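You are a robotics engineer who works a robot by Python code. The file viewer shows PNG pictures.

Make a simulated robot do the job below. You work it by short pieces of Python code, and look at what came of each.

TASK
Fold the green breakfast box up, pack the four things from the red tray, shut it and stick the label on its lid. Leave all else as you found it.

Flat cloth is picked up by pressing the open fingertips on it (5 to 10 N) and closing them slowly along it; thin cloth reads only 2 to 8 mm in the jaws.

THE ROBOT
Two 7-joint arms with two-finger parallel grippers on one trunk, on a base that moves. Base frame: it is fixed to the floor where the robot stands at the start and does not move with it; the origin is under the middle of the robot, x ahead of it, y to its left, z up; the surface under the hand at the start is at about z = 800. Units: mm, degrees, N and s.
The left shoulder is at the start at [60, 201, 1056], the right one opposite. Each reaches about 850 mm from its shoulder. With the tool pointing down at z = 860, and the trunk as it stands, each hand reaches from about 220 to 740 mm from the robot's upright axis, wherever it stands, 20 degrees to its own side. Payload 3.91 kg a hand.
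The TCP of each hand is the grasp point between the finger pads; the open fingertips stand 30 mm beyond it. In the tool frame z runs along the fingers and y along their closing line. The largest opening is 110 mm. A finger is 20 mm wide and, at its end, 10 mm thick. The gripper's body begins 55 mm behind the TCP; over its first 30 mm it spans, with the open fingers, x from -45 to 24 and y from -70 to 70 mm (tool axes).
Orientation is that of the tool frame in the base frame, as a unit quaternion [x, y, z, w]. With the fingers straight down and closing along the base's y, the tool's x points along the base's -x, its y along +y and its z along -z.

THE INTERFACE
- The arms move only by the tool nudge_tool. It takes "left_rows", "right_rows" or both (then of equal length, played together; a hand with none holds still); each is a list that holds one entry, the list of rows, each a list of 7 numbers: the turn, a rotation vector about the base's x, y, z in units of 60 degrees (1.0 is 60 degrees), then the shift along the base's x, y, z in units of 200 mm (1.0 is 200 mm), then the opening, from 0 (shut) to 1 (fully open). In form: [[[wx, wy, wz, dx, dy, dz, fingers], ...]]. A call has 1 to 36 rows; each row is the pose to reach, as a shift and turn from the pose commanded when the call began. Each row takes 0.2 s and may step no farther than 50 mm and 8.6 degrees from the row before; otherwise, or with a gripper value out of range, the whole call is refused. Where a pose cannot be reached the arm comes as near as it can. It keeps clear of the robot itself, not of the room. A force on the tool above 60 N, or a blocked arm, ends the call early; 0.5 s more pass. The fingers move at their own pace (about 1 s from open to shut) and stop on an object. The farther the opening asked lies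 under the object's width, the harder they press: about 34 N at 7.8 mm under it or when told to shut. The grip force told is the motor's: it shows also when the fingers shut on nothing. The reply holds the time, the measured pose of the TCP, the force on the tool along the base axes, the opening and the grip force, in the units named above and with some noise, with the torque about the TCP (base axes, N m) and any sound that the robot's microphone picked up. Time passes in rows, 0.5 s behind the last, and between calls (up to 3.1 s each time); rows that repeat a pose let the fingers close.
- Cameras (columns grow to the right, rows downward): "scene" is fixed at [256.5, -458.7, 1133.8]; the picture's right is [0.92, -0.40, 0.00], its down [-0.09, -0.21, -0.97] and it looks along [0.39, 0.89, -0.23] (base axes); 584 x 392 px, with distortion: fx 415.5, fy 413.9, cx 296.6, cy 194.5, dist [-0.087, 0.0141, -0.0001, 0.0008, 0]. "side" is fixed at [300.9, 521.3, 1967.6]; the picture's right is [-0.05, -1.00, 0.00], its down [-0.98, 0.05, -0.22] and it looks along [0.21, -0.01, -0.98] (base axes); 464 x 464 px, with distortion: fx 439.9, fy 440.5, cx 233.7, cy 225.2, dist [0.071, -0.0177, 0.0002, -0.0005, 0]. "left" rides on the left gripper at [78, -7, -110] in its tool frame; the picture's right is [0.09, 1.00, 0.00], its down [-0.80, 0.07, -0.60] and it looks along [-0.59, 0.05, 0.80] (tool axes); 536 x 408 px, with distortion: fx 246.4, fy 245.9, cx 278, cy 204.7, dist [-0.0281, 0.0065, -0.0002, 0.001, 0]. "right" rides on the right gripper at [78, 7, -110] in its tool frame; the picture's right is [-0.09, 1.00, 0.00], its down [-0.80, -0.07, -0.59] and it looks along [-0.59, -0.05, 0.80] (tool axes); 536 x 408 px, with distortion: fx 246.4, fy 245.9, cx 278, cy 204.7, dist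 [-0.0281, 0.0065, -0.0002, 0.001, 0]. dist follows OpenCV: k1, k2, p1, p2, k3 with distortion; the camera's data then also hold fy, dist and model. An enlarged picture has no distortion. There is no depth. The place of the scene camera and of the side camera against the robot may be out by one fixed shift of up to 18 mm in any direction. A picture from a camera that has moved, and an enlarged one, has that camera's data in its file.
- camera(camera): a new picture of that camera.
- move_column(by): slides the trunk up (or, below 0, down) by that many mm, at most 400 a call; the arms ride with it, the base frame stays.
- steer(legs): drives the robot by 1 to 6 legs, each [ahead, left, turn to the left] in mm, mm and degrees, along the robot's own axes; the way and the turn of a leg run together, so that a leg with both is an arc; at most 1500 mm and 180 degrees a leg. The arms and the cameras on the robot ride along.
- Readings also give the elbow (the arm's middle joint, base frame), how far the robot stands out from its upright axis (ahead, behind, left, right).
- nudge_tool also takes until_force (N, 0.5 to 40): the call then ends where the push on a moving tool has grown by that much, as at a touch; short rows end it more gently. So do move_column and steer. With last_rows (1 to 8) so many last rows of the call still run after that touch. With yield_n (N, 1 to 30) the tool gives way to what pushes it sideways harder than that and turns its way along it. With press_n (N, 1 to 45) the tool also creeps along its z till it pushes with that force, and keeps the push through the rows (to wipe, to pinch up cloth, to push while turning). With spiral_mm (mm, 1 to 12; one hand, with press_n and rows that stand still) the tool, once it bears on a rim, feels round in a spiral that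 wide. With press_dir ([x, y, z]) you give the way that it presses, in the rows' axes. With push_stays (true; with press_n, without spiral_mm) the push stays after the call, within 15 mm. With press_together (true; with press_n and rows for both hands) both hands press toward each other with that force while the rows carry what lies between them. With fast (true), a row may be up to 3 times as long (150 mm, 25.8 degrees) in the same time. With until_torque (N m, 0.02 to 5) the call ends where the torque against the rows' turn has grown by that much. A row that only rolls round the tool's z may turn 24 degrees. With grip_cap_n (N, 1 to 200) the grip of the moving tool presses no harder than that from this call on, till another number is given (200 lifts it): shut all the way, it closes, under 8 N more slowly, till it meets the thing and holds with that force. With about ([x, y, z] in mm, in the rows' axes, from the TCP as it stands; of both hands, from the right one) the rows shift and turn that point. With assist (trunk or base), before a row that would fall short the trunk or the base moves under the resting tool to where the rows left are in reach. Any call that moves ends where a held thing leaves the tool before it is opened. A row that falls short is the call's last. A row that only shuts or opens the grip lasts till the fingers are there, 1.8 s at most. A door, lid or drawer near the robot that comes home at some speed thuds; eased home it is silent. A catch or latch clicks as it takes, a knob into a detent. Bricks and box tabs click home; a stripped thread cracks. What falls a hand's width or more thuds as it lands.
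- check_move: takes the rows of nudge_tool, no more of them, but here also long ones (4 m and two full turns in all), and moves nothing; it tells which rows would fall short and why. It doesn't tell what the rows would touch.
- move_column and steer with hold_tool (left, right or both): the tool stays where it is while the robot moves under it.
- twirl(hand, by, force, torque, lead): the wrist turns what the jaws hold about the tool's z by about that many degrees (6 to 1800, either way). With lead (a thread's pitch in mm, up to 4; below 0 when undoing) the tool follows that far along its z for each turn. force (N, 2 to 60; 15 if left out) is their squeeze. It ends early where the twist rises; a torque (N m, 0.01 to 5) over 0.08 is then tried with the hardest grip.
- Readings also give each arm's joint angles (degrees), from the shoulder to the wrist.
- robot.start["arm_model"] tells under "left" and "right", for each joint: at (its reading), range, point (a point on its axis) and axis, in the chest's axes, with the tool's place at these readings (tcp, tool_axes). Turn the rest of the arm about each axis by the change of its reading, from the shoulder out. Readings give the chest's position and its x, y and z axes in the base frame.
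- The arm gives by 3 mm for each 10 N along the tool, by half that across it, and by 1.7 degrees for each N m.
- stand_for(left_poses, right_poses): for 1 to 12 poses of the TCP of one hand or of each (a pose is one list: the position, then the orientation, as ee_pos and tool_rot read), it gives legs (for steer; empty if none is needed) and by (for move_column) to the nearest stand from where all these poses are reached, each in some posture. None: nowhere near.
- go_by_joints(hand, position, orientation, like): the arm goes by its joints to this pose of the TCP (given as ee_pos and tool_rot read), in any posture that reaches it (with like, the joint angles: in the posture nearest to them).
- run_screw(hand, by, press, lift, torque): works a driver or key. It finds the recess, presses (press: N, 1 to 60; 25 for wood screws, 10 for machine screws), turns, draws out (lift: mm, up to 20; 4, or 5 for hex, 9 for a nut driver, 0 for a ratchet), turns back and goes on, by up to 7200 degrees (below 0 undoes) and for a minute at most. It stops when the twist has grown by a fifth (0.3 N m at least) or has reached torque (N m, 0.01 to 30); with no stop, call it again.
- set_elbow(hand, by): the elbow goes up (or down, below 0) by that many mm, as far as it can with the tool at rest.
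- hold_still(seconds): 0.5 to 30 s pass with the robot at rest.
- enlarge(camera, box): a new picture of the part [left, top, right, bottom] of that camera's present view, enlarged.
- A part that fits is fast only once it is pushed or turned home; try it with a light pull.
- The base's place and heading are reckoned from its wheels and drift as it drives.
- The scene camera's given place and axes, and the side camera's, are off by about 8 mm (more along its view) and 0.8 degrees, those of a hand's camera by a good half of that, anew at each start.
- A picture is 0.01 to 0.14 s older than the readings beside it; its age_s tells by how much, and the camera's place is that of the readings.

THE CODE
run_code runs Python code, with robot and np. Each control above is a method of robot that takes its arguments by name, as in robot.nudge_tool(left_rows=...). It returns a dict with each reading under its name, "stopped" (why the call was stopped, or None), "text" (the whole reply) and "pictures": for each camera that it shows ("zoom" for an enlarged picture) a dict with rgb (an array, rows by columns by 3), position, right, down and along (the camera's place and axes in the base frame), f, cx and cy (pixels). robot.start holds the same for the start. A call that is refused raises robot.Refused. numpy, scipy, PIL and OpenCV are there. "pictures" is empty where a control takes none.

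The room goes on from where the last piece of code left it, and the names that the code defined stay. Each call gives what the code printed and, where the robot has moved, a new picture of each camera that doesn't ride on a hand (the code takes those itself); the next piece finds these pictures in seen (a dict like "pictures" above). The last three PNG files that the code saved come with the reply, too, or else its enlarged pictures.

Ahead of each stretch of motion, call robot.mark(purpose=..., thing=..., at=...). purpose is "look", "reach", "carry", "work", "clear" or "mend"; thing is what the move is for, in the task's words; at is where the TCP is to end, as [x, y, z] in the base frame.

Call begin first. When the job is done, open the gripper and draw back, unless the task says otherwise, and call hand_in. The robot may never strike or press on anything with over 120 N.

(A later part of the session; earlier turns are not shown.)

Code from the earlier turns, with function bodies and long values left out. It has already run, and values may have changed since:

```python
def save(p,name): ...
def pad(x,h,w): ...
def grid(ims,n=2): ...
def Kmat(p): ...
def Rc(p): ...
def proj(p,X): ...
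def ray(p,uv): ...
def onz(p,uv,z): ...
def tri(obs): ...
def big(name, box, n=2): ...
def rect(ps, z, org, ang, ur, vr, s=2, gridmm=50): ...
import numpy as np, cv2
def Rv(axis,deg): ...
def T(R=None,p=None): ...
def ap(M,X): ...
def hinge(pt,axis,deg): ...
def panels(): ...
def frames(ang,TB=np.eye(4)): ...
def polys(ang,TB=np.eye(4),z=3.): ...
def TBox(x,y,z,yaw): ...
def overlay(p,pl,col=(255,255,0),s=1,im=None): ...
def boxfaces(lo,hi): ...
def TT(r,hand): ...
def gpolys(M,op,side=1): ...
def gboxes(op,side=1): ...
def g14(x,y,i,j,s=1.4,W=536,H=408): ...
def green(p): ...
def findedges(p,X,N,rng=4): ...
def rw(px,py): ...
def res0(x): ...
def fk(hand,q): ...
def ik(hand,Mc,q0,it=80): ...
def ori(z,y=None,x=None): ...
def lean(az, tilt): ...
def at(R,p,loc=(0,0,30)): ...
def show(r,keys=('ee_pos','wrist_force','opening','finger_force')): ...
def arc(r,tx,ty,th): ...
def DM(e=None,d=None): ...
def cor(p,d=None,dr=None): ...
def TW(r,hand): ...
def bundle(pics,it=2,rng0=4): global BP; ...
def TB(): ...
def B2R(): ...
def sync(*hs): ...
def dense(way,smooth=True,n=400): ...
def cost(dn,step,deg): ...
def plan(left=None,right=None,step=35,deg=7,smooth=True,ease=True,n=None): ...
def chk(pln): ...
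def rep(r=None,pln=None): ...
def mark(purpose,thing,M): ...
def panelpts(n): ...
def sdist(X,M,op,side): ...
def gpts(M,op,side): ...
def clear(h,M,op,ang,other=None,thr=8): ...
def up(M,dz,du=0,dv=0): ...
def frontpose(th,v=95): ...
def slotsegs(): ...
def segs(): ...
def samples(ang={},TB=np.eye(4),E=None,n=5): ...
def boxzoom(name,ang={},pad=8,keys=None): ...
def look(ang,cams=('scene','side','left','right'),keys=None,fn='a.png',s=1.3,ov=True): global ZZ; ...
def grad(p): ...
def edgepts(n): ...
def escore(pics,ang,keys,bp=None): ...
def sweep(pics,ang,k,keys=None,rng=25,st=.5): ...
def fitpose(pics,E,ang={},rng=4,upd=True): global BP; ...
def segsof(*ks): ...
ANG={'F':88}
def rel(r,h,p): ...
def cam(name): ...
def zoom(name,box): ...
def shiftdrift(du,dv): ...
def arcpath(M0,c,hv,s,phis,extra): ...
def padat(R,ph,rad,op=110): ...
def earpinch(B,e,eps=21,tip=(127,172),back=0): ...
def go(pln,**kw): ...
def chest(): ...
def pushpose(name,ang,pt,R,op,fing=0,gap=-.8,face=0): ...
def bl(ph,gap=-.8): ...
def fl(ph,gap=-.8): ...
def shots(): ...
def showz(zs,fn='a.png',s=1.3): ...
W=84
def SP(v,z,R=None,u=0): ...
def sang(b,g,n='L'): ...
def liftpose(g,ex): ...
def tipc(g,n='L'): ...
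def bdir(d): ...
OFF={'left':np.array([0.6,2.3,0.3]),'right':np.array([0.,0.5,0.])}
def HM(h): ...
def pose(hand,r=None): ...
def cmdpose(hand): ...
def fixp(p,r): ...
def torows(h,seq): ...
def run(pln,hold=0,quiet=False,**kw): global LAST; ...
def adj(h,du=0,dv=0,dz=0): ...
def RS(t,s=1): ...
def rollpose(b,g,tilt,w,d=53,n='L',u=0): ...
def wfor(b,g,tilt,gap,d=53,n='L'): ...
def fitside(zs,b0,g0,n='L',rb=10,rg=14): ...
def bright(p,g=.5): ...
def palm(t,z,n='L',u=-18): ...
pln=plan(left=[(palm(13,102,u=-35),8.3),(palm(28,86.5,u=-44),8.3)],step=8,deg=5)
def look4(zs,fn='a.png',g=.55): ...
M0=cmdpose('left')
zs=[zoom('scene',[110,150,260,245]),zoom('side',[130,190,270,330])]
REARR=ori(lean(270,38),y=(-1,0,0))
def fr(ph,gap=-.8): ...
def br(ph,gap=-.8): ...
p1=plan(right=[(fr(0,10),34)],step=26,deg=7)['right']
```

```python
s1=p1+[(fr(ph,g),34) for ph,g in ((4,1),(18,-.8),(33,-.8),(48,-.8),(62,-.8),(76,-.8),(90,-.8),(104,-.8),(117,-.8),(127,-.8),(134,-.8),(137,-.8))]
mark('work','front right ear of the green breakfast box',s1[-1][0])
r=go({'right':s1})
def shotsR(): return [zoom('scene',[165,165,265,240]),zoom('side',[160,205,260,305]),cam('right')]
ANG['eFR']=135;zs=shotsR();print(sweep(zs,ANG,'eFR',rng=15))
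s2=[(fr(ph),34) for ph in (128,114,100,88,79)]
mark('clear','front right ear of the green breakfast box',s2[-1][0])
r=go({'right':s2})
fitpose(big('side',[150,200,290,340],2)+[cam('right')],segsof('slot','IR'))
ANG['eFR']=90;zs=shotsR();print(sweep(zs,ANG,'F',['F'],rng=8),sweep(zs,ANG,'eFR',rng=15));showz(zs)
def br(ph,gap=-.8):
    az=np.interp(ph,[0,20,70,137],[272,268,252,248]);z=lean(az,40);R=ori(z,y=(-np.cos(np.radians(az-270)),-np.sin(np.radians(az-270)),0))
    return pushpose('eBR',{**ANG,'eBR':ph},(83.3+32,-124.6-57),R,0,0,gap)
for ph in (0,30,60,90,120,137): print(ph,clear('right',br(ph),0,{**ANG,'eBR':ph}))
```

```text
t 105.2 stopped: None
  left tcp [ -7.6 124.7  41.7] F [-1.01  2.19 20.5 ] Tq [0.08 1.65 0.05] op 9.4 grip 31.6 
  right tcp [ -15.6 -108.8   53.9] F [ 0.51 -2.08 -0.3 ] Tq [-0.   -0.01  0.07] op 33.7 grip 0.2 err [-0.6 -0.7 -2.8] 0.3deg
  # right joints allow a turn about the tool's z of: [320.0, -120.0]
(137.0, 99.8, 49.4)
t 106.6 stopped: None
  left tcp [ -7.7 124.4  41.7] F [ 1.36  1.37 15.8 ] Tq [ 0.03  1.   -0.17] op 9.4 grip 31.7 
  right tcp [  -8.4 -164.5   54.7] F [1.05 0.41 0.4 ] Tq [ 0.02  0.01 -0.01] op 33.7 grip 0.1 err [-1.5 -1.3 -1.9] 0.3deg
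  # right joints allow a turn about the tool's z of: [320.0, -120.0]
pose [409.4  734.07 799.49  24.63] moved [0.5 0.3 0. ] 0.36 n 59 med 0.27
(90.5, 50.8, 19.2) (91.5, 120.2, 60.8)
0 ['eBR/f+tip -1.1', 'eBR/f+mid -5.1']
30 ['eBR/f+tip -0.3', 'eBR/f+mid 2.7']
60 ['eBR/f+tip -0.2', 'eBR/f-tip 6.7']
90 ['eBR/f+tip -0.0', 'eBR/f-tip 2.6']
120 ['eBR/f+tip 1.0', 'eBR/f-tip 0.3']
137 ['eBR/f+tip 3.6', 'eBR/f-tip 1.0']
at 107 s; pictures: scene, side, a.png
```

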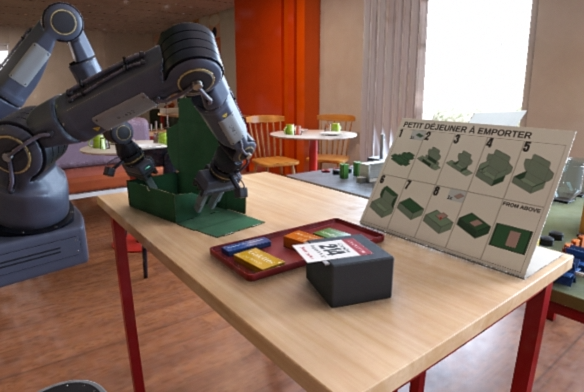

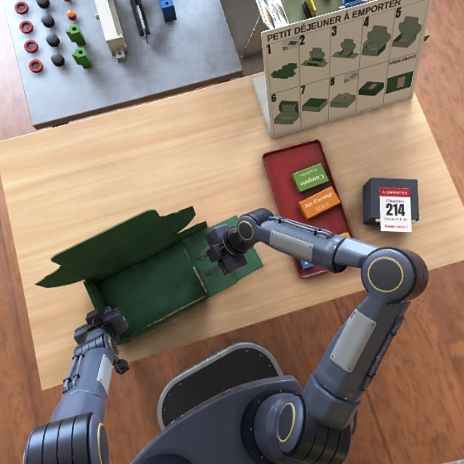

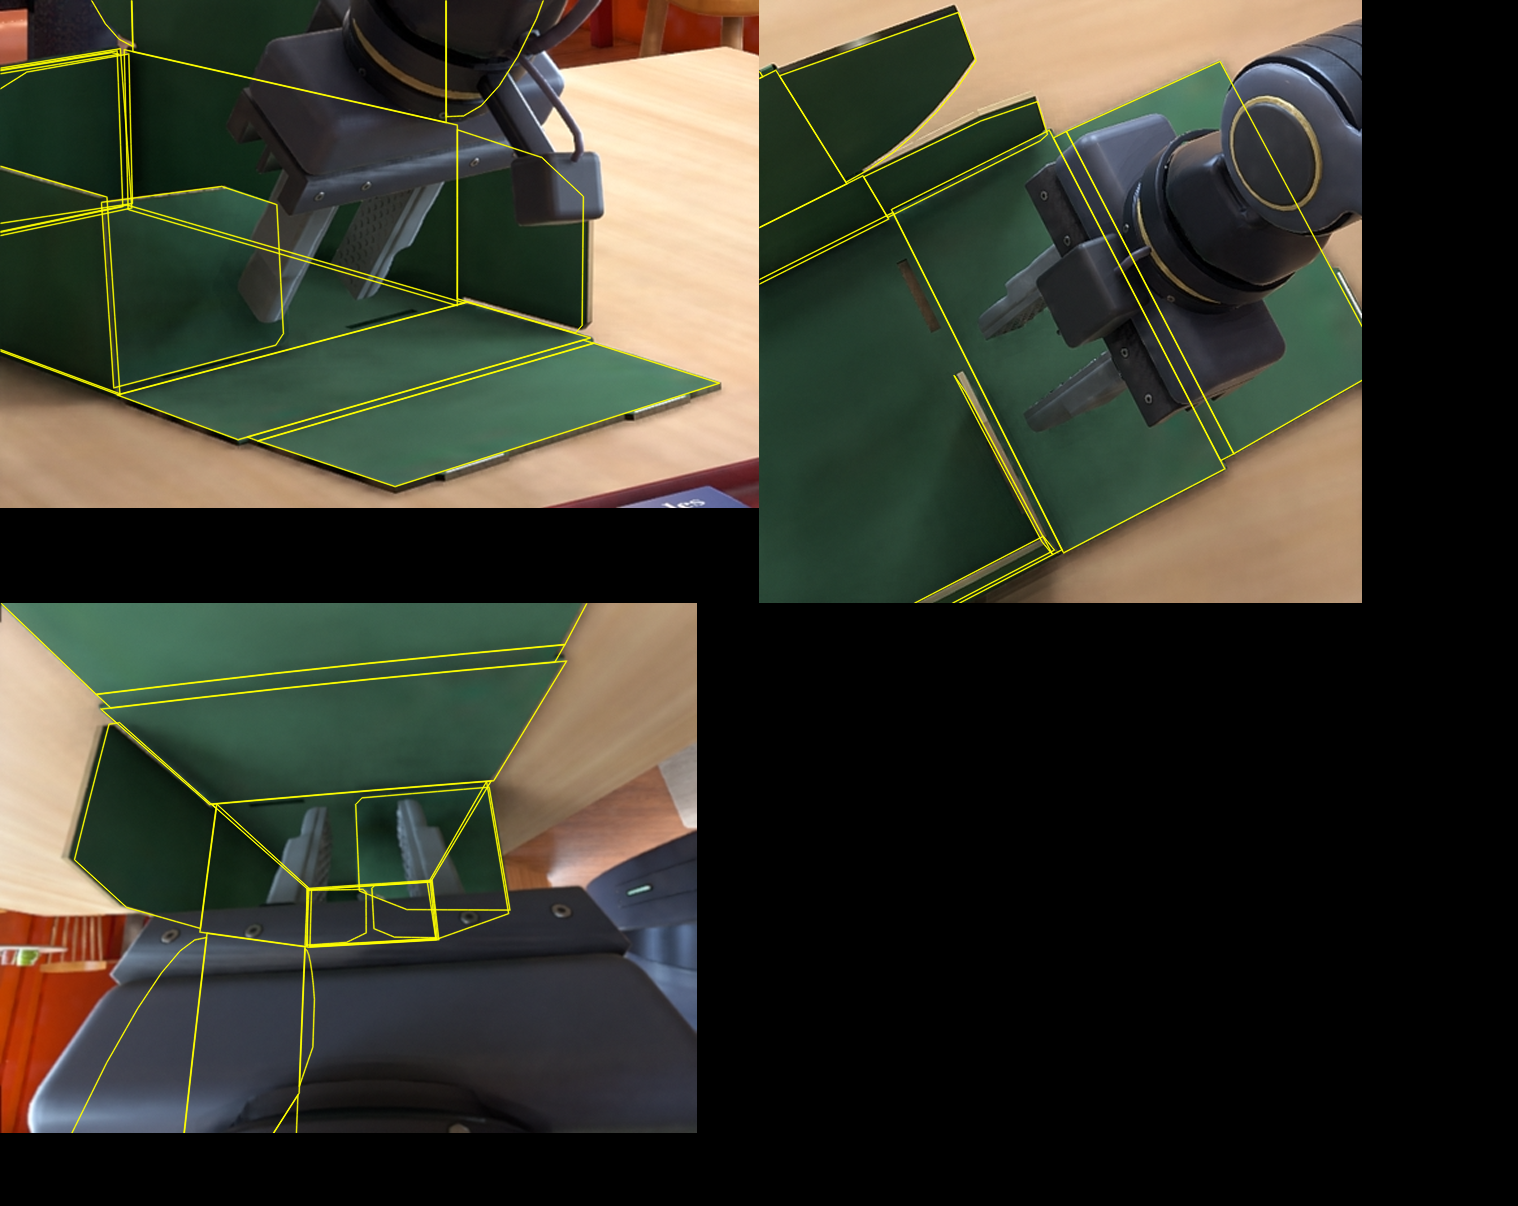

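```python
adj('right',-1,-1,-2.2)
ANG['eBR']=-1.5
R0=br(0)[:3,:3]
way=[(at(REARR,(25,-212,46)),12),(at(R0,(80,-228,46)),0),(at(R0,(116,-212,40)),0),(br(-1.5,13),0)]
p1=plan(right=way,step=24)['right']
for M,o in p1: print(M[:3,3].round(0),clear('right',M,o,ANG))
s1=p1+[(br(ph,g),0) for ph,g in ((2,3),(16,1),(32,-.8),(48,-.8),(62,-.8),(76,-.8),(90,-.8),(104,-.8),(117,-.8),(127,-.8),(134,-.8),(137,-.8))]
mark('work','back right ear of the green breakfast box',s1[-1][0])
r=go({'right':s1})
ANG['eBR']=135;zs=shotsR();print(sweep(zs,ANG,'eBR',rng=15))
s2=[(br(ph),0) for ph in (128,114,100,88,79)]
mark('clear','back right ear of the green breakfast box',s2[-1][0])
r=go({'right':s2})
fitpose(big('side',[150,200,290,340],2)+[cam('right')],segsof('slot','IR'))
ANG['eBR']=90;zs=shotsR()+[zoom('scene',[165,85,265,200])];print(sweep(zs,ANG,'B',['B','fR','tuck'],rng=8),sweep(zs,ANG,'eBR',rng=15));showz(zs)
```

```text
[  -7. -176.   57.] []
[   0. -197.   63.] []
[  12. -217.   68.] []
[  29. -233.   70.] []
[  50. -242.   69.] []
[  73. -247.   69.] []
[  96. -245.   68.] []
[ 116. -234.   64.] []
[ 115. -211.   58.] []
[ 112. -200.   55.] ['eBR/f+mid 7.8']
t 111.3 stopped: None
  left tcp [ -7.5 124.6  41.7] F [ 2.03  0.63 13.6 ] Tq [0.03 0.97 0.05] op 9.4 grip 31.3 
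  right tcp [  30.1 -110.9   58.1] F [-0.46 -0.78 -0.2 ] Tq [-0.03  0.03 -0.03] op 0.0 grip 24.0 err [-0.4 -2.2 -0.8] 0.5deg
  # right joints allow a turn about the tool's z of: [310.0, -140.0]
(133.5, 69.6, 48.6)
t 113.3 stopped: None
  left tcp [ -7.6 124.4  41.7] F [ 1.17  1.89 18.4 ] Tq [ 0.03  1.33 -0.06] op 9.4 grip 32.0 
  right tcp [  26.1 -165.4   58.7] F [-0.15 -0.59 -0.3 ] Tq [0.01 0.01 0.01] op 0.0 grip 24.1 err [ 0.7  0.5 -0.5] 0.3deg
  # right joints allow a turn about the tool's z of: [310.0, -130.0]
pose [409.79 734.66 799.49  24.97] moved [0.6 0.4 0. ] 0.34 n 45 med 0.28
(87.0, 108.1, 43.3) (86.0, 129.4, 55.9)
at 113 s; pictures: scene, side, a.png
```

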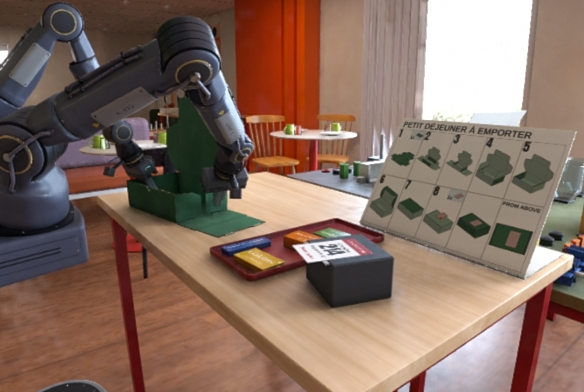

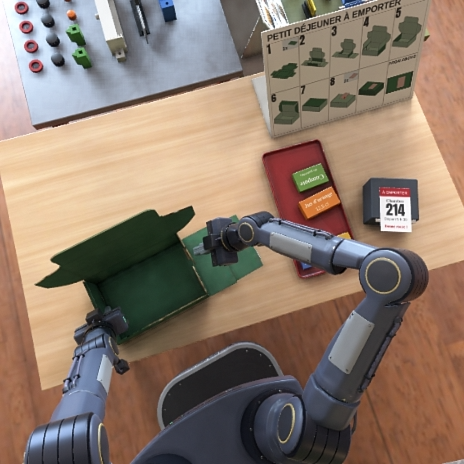

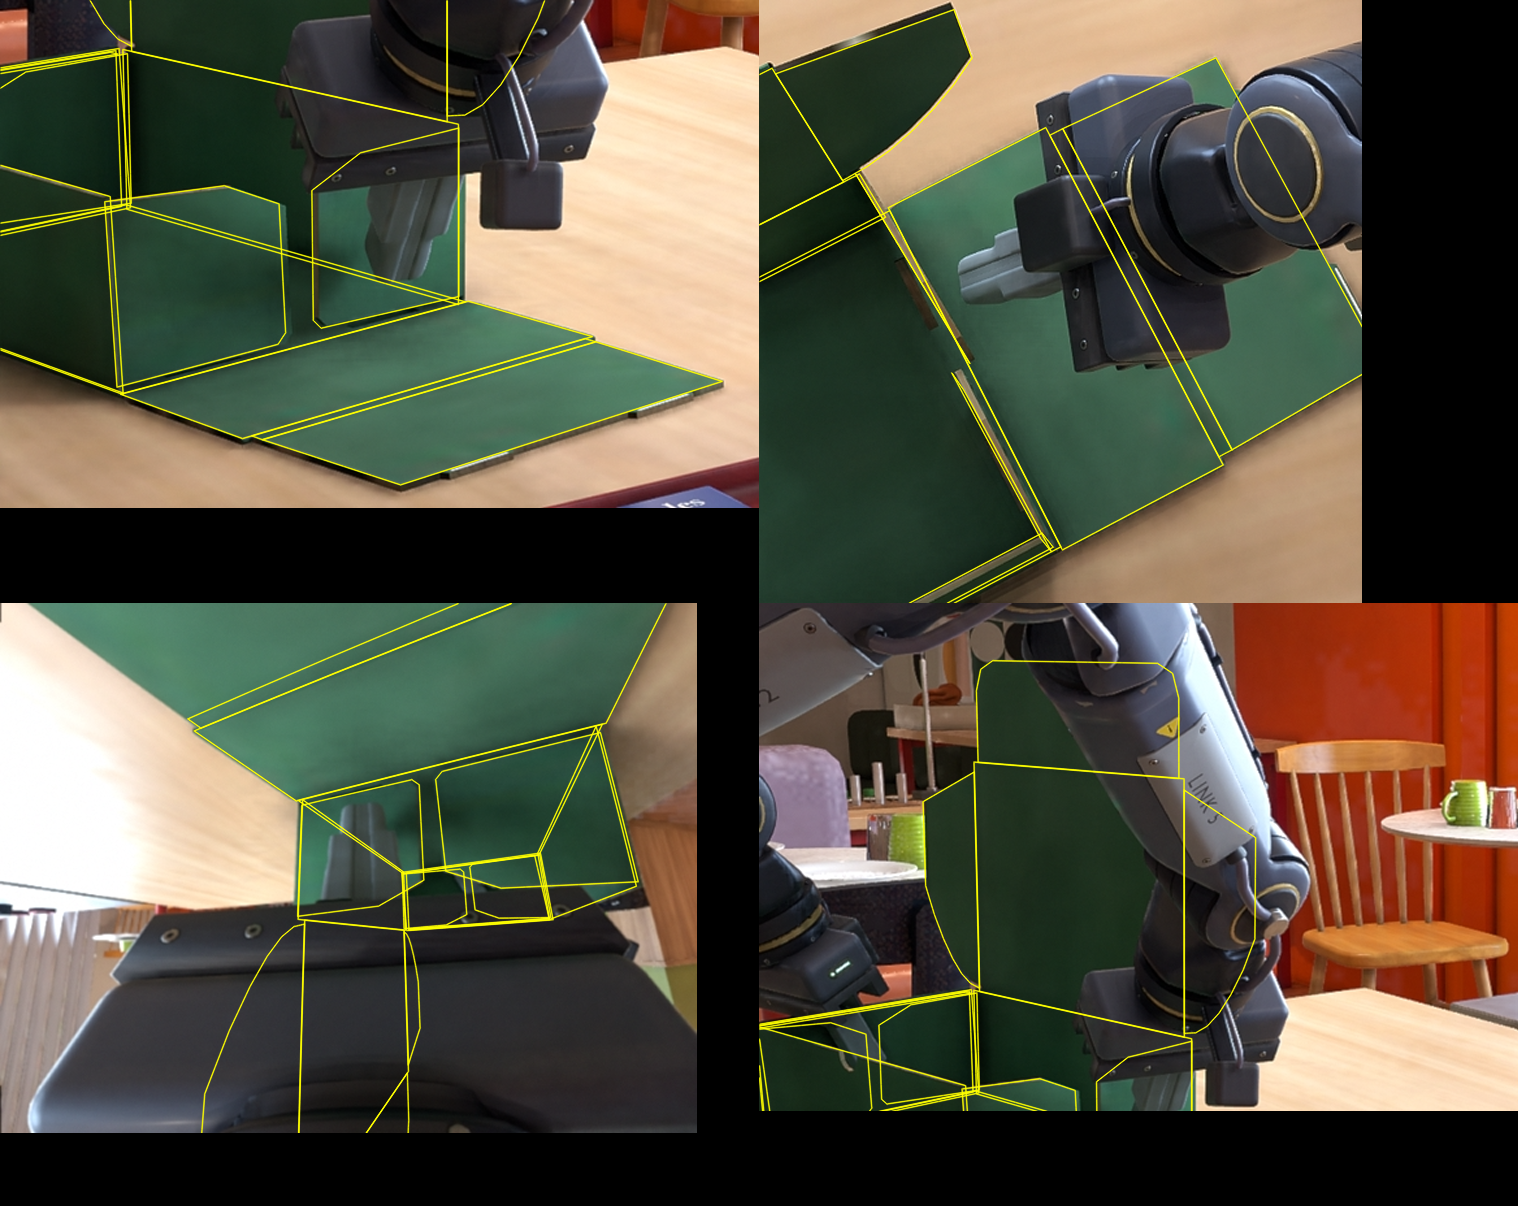

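```python
RER=RS(3,-1)
def SPR(v,z,u=0): return at(RER,(u,-v,z),(0,-W/2,30))
R_=cmdpose('right')
pln=plan(right=[(up(R_,8,-5,-20),15),(up(SPR(294,.5),28,3,-2),W),SPR(294,6)],step=38,deg=7.8)
for a,oa in pln['right']:
    c=clear('right',a,oa,ANG)
    if c: print(a[:3,3].round(0),c)
mark('reach','right side wall of the green breakfast box',SPR(289,0))
r=go(pln)
fitpose(big('side',[150,200,290,340],2),segsof('slot','IR'))
fitpose(big('right',[0,0,536,240],3),segsof('IR'),upd=False)
print(ap(pose('right'),[0,-W/2,30]))
showz([zoom('scene',[200,185,280,245]),zoom('right',[120,100,260,220]),cam('right')])
```

```text
[  -0. -254.   38.] ['SR/f+tip 7.6', 'spR/f+tip 7.5', 'IR/f+tip 7.8', 'IR/f-tip 6.5', 'table 5.5']
t 116.6 stopped: None
  left tcp [ -7.5 124.   41.7] F [ 0.85  1.15 16.6 ] Tq [ 0.03  1.3  -0.11] op 9.4 grip 31.7 
  right tcp [  -0.1 -251.9   37.5] F [-0.07 -0.63  0.8 ] Tq [0.   0.01 0.  ] op 84.1 grip 0.1 err [-0.1  1.7 -0.6] 0.3deg
  # right joints allow a turn about the tool's z of: [230.0, -210.0]
pose [409.41 734.25 799.49  25.07] moved [-0.5 -0.2  0. ] 0.1 n 25 med 0.45
pose [409.39 736.81 799.49  25.05] moved [1.1 2.3 0. ] -0.02 n 29 med 0.08
[   0.22533877 -292.1253335     5.42713347]
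at 117 s; pictures: scene, side, a.png
```

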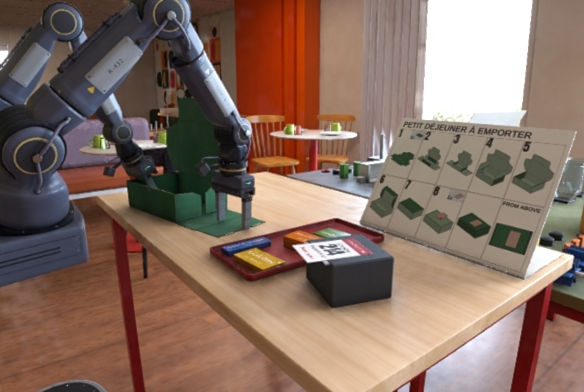

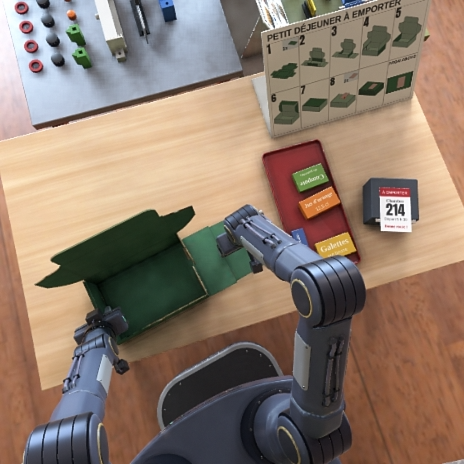

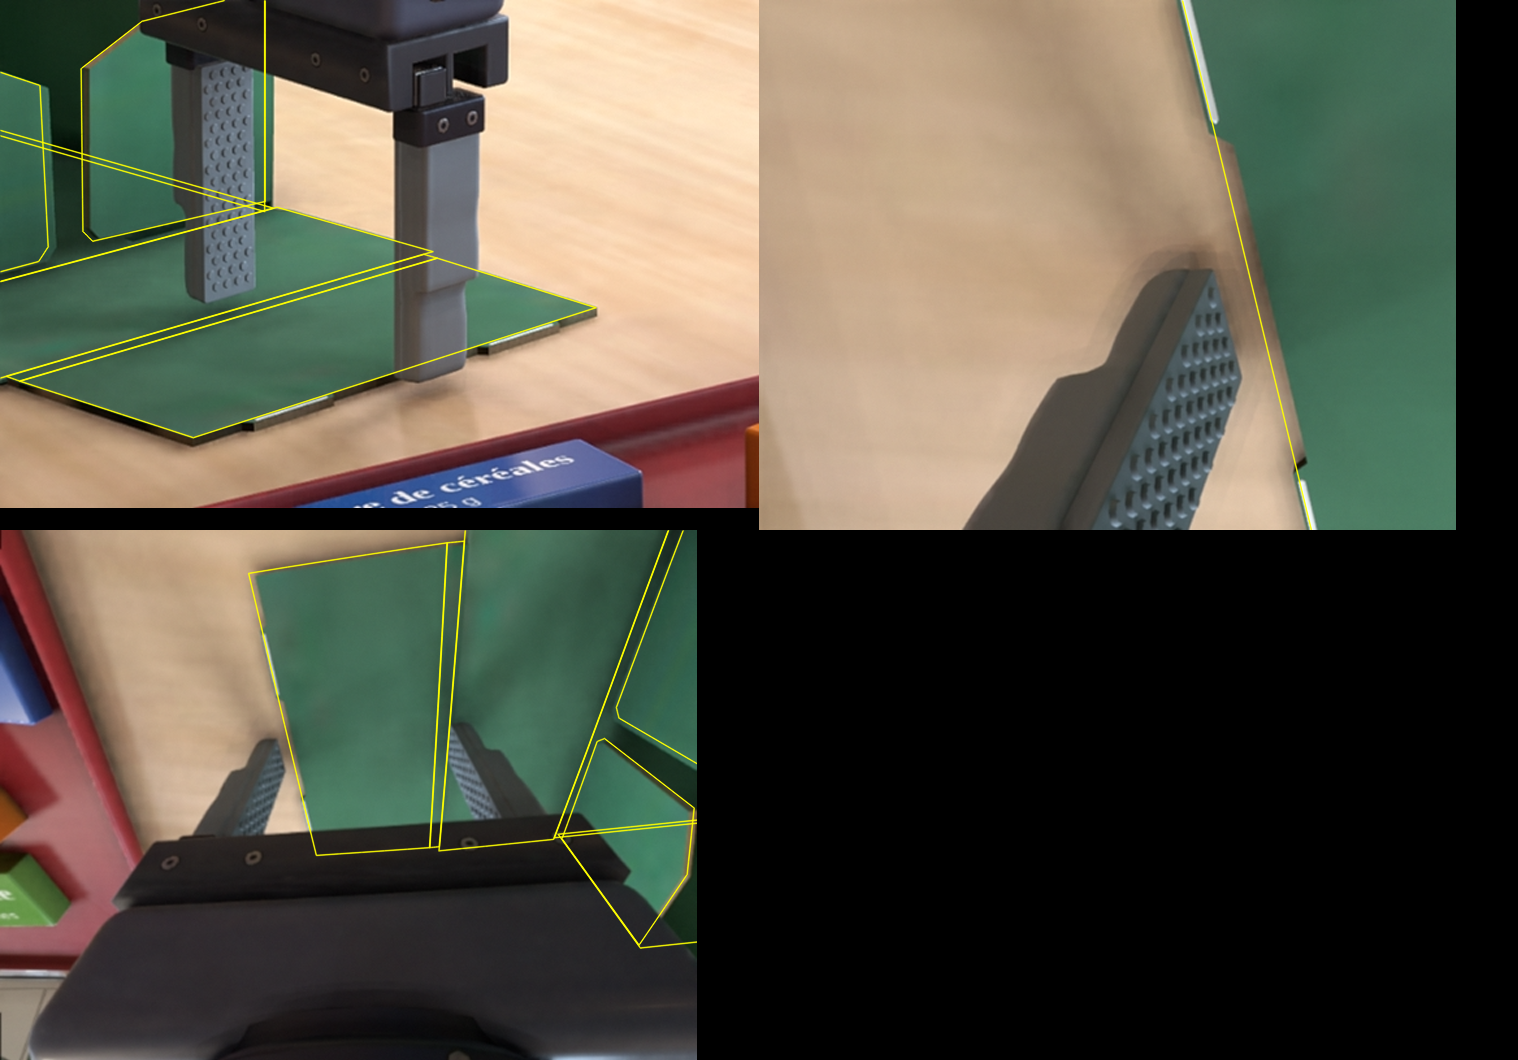

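```python
OFF['right']=np.array([1.1,2.8,0.])
mark('reach','right side wall of the green breakfast box',SPR(288,0))
r=run({'right':[(SPR(293,2.5),W),(SPR(291.5,.2),W),(SPR(289,-.4),W),(SPR(287,-.4),W)]})
print(ap(pose('right'),[0,-W/2,30]))
```

```text
t 117.9 stopped: None
  left tcp [ -6.8 124.2  41.6] F [-0.5   1.55 16.  ] Tq [ 0.06  0.9  -0.03] op 9.4 grip 31.5 
  right tcp [   1.  -248.2   31.6] F [-0.71 -3.74  2.1 ] Tq [-0.26  0.03 -0.02] op 84.9 grip 1.5 err [ 1.  -1.6 -0.1] 0.8deg
  # right joints allow a turn about the tool's z of: [230.0, -210.0]
[   1.03458415 -289.03835239    0.00267314]
at 118 s; pictures: scene, side
```

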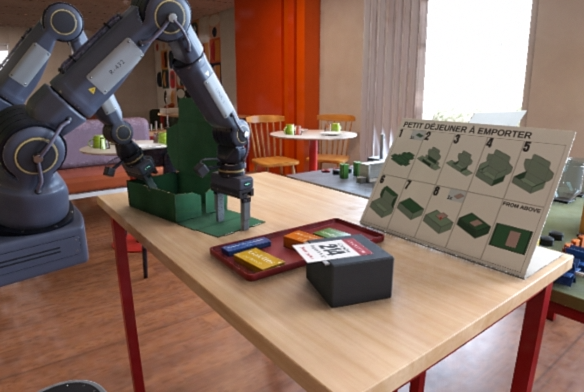

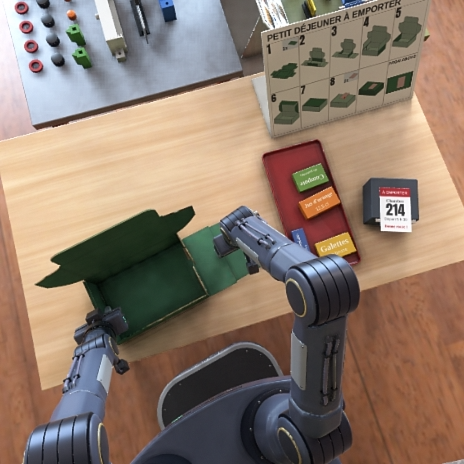

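```python
M0=cmdpose('right')
seq=[(up(M0,.3),W)]*4+[(T(None,tipc(g,'R')-tipc(0,'R')+[0,0,.3])@M0,W) for g in (2,5,9,13,17,21,25,28)]
mark('work','right side wall of the green breakfast box',seq[-1][0])
r=run({'right':seq},press_n=8,press_dir=bdir((0,1,0)),push_stays=True)
print(ap(pose('right'),[0,-W/2,30]))
Fv=(B2R()[:3,:3].T@np.array(r['right_wrist_force']))[1]
if Fv<-3:
    M0=cmdpose('right')
    seq=[(T(None,tipc(g,'R')-tipc(27.5,'R'))@M0,W) for g in (27.5,29,33,38,44,50,56,62,68,73,77)]
    mark('work','right side wall of the green breakfast box',seq[-1][0])
    r=run({'right':seq},press_n=9,press_dir=bdir((0,np.cos(np.radians(52)),-np.sin(np.radians(52)))))
    print(ap(pose('right'),[0,-W/2,30]));ANG.update(sang(0,79,'R'))
showz([zoom('scene',[190,175,280,245]),zoom('right',[120,100,260,220]),cam('right')])
```

```text
t 120.6 stopped: None
  left tcp [ -6.8 124.3  41.7] F [ 3.27  1.15 16.4 ] Tq [0.08 1.25 0.03] op 9.4 grip 31.5 
  right tcp [   1.2 -241.    67.3] F [ 0.67 -7.22  2.1 ] Tq [-0.25 -0.06  0.04] op 85.2 grip 2.4 err [ 1.2 -2.6 -1.6] 0.7deg
  # right joints allow a turn about the tool's z of: [230.0, -210.0]
[   1.41165006 -281.73180881   35.64083505]
t 123.2 stopped: None
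  left tcp [ -7.3 125.3  41. ] F [ 0.25  1.75 19.  ] Tq [0.13 1.4  0.02] op 9.4 grip 31.5 
  right tcp [   0.3 -188.3  108.9] F [-0.16 -3.    4.1 ] Tq [-0.21  0.02  0.  ] op 84.5 grip 1.4 err [-0.9  2.7 -0.2] 0.1deg
  # right joints allow a turn about the tool's z of: [220.0, -210.0]
[   0.46988595 -229.0331618    77.22338022]
at 123 s; pictures: scene, side, a.png
```

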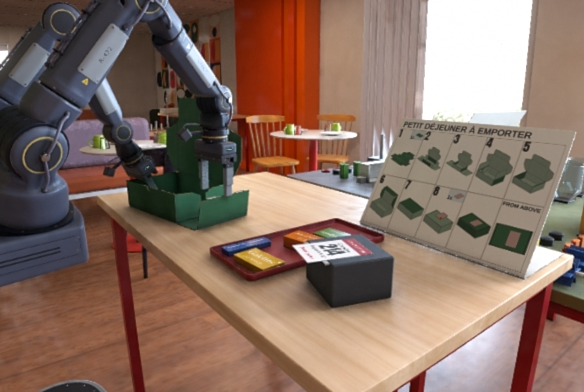

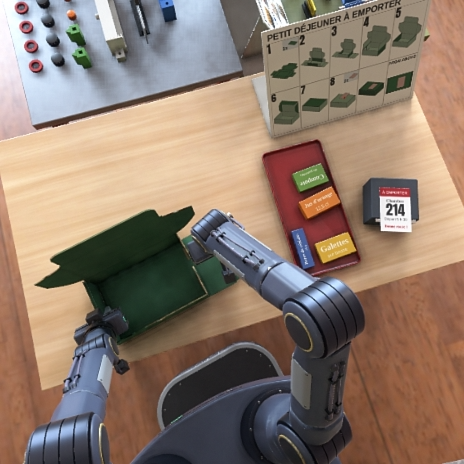

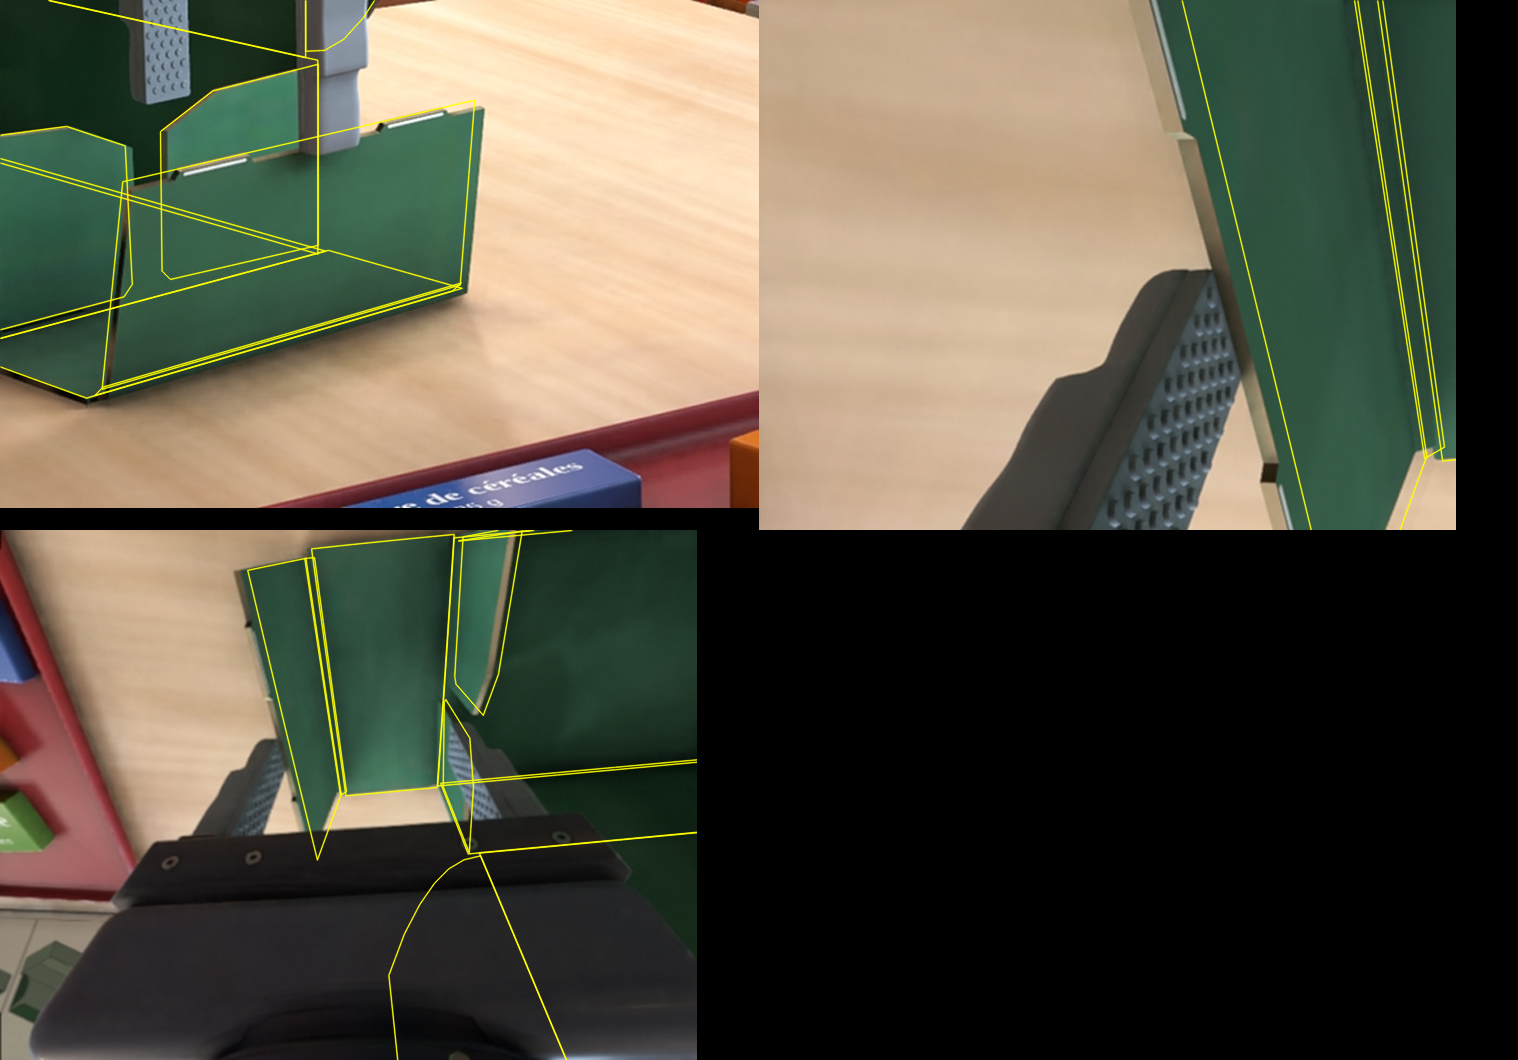

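```python
M0=cmdpose('right')
PRE=at(RS(30,-1),(0,-285,40),(0,10,30))
way=[(up(M0,-1,0,-20),W),(up(M0,-7,0,-46),70),(at(RS(17,-1),(0,-268,74),(0,20,30)),20),(at(RS(26,-1),(0,-286,58),(0,10,30)),0),(PRE,0)]
pln=plan(right=way,step=20,deg=6)
mark('reach','right side wall of the green breakfast box',PRE)
r=go(pln)
zs=[zoom('scene',[190,175,280,245]),zoom('side',[170,200,270,300]),cam('right')]
fitpose(big('side',[150,200,290,340],2),segsof('slot'),upd=False)
sc=[(escore(zs,{**ANG,**sang(0,g,'R')},['IR']),g) for g in range(20,60)];g0=max(sc)[1];print(max(sc));ANG.update(sang(0,g0,'R'));showz(zs)
```

```text
t 125.4 stopped: None
  left tcp [ -7.3 124.9  41. ] F [-5.96  2.6  19.9 ] Tq [ 0.14 -0.37 -0.02] op 9.4 grip 31.7 
  right tcp [  -0.1 -308.7   58.7] F [ 0.41 -0.3  -0.9 ] Tq [ 0.01 -0.05  0.  ] op 0.0 grip 27.0 err [-0.1 -0.  -2.3] 0.7deg
  # right joints allow a turn about the tool's z of: [230.0, -190.0]
pose [408.82 734.14 799.49  24.97] moved [-0.6  0.2  0. ] -0.1 n 18 med 0.43
(np.float64(155.4443081063299), 32)
at 125 s; pictures: scene, side, a.png
```

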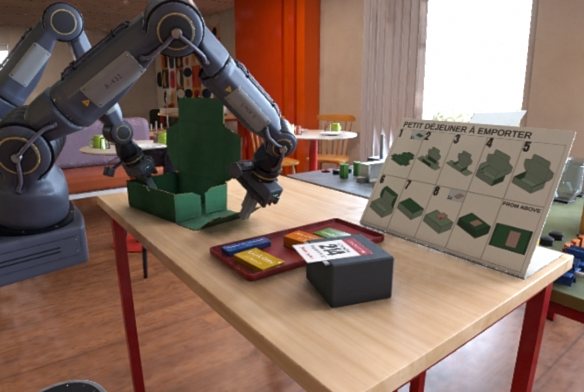

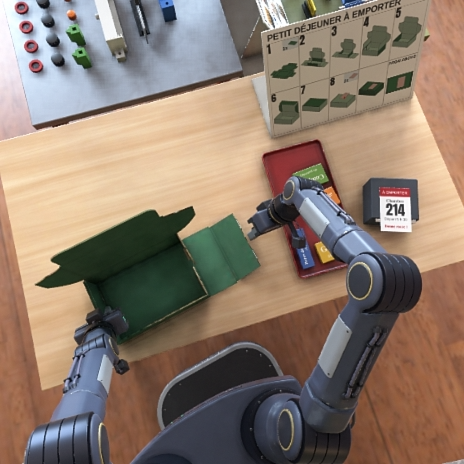

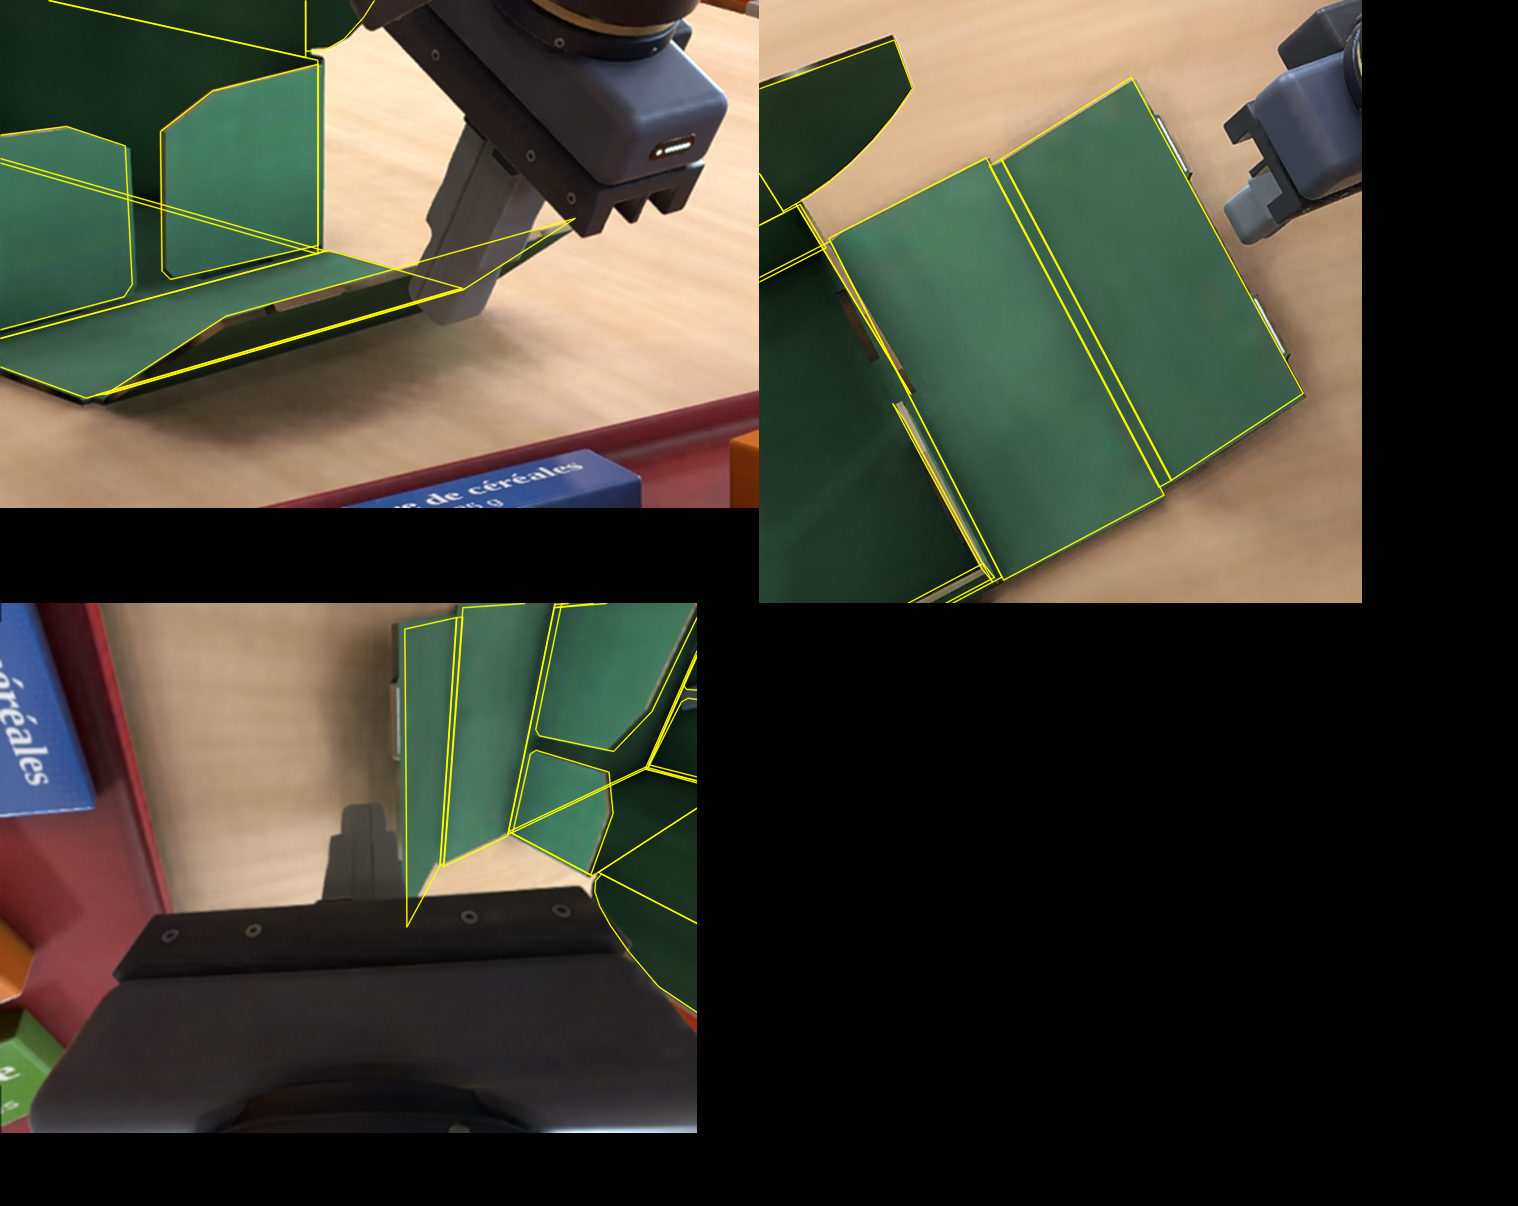

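```python
adj('right',0,0,-2)
PATH=[(0,34,30,0),(2,45,30,0),(5,56,30,0),(11,65,30,0),(19,72,30,14),(28,75,29,32),(37,77,27,50),(46,78,25,66),(55,79,23,80),(63,80,21,90),(71,81,18,90),(78,83,16,90),(83,85,14,86),(87,89,12,80)]
seq=[(rollpose(b,g,t,w,n='R'),w) for b,g,t,w in PATH]
for (b,g,t,w),(M,_) in list(zip(PATH,seq))[::3]: print(b,g,clear('right',M,w,{**ANG,**sang(b,g,'R')},(pose('left'),9),thr=8))
seq=[(up(seq[0][0],4,0,-14),0),(up(seq[0][0],-1,0,-6),0)]+seq
mark('work','right side wall of the green breakfast box',seq[-1][0])
r=go({'right':seq})
zs=[zoom('scene',[165,165,265,240]),zoom('side',[150,205,260,315]),cam('right'),zoom('scene',[168,186,198,206])]
fitside(zs[:3],87,89,'R');print(sweep(zs[:2],ANG,'F',['F'],rng=6));showz([bright(z,.7) for z in zs])
```

```text
0 34 ['IR/f+tip -0.1', 'IR/f+mid 1.4']
11 65 ['IR/f+tip 0.7', 'IR/f+mid 6.5']
37 77 ['IR/f+tip 1.4']
63 80 ['IR/f+tip 0.6']
83 85 ['IR/f+tip -0.1']
t 129.0 stopped: None
  left tcp [ -7.4 125.   41. ] F [ 0.46  1.99 18.5 ] Tq [ 0.09  1.33 -0.04] op 9.4 grip 30.9 
  right tcp [  -1.  -122.   110.7] F [-0.23 -0.99  1.8 ] Tq [ 0.05 -0.02  0.03] op 79.9 grip 0.0 err [-1.   0.8 -0.1] 0.7deg
  # right joints allow a turn about the tool's z of: [210.0, -220.0]
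(np.float64(201.52173519519306), np.float64(90.0), np.float64(85.0))
(92.0, 45.7, 16.3)
at 129 s; pictures: scene, side, a.png
```

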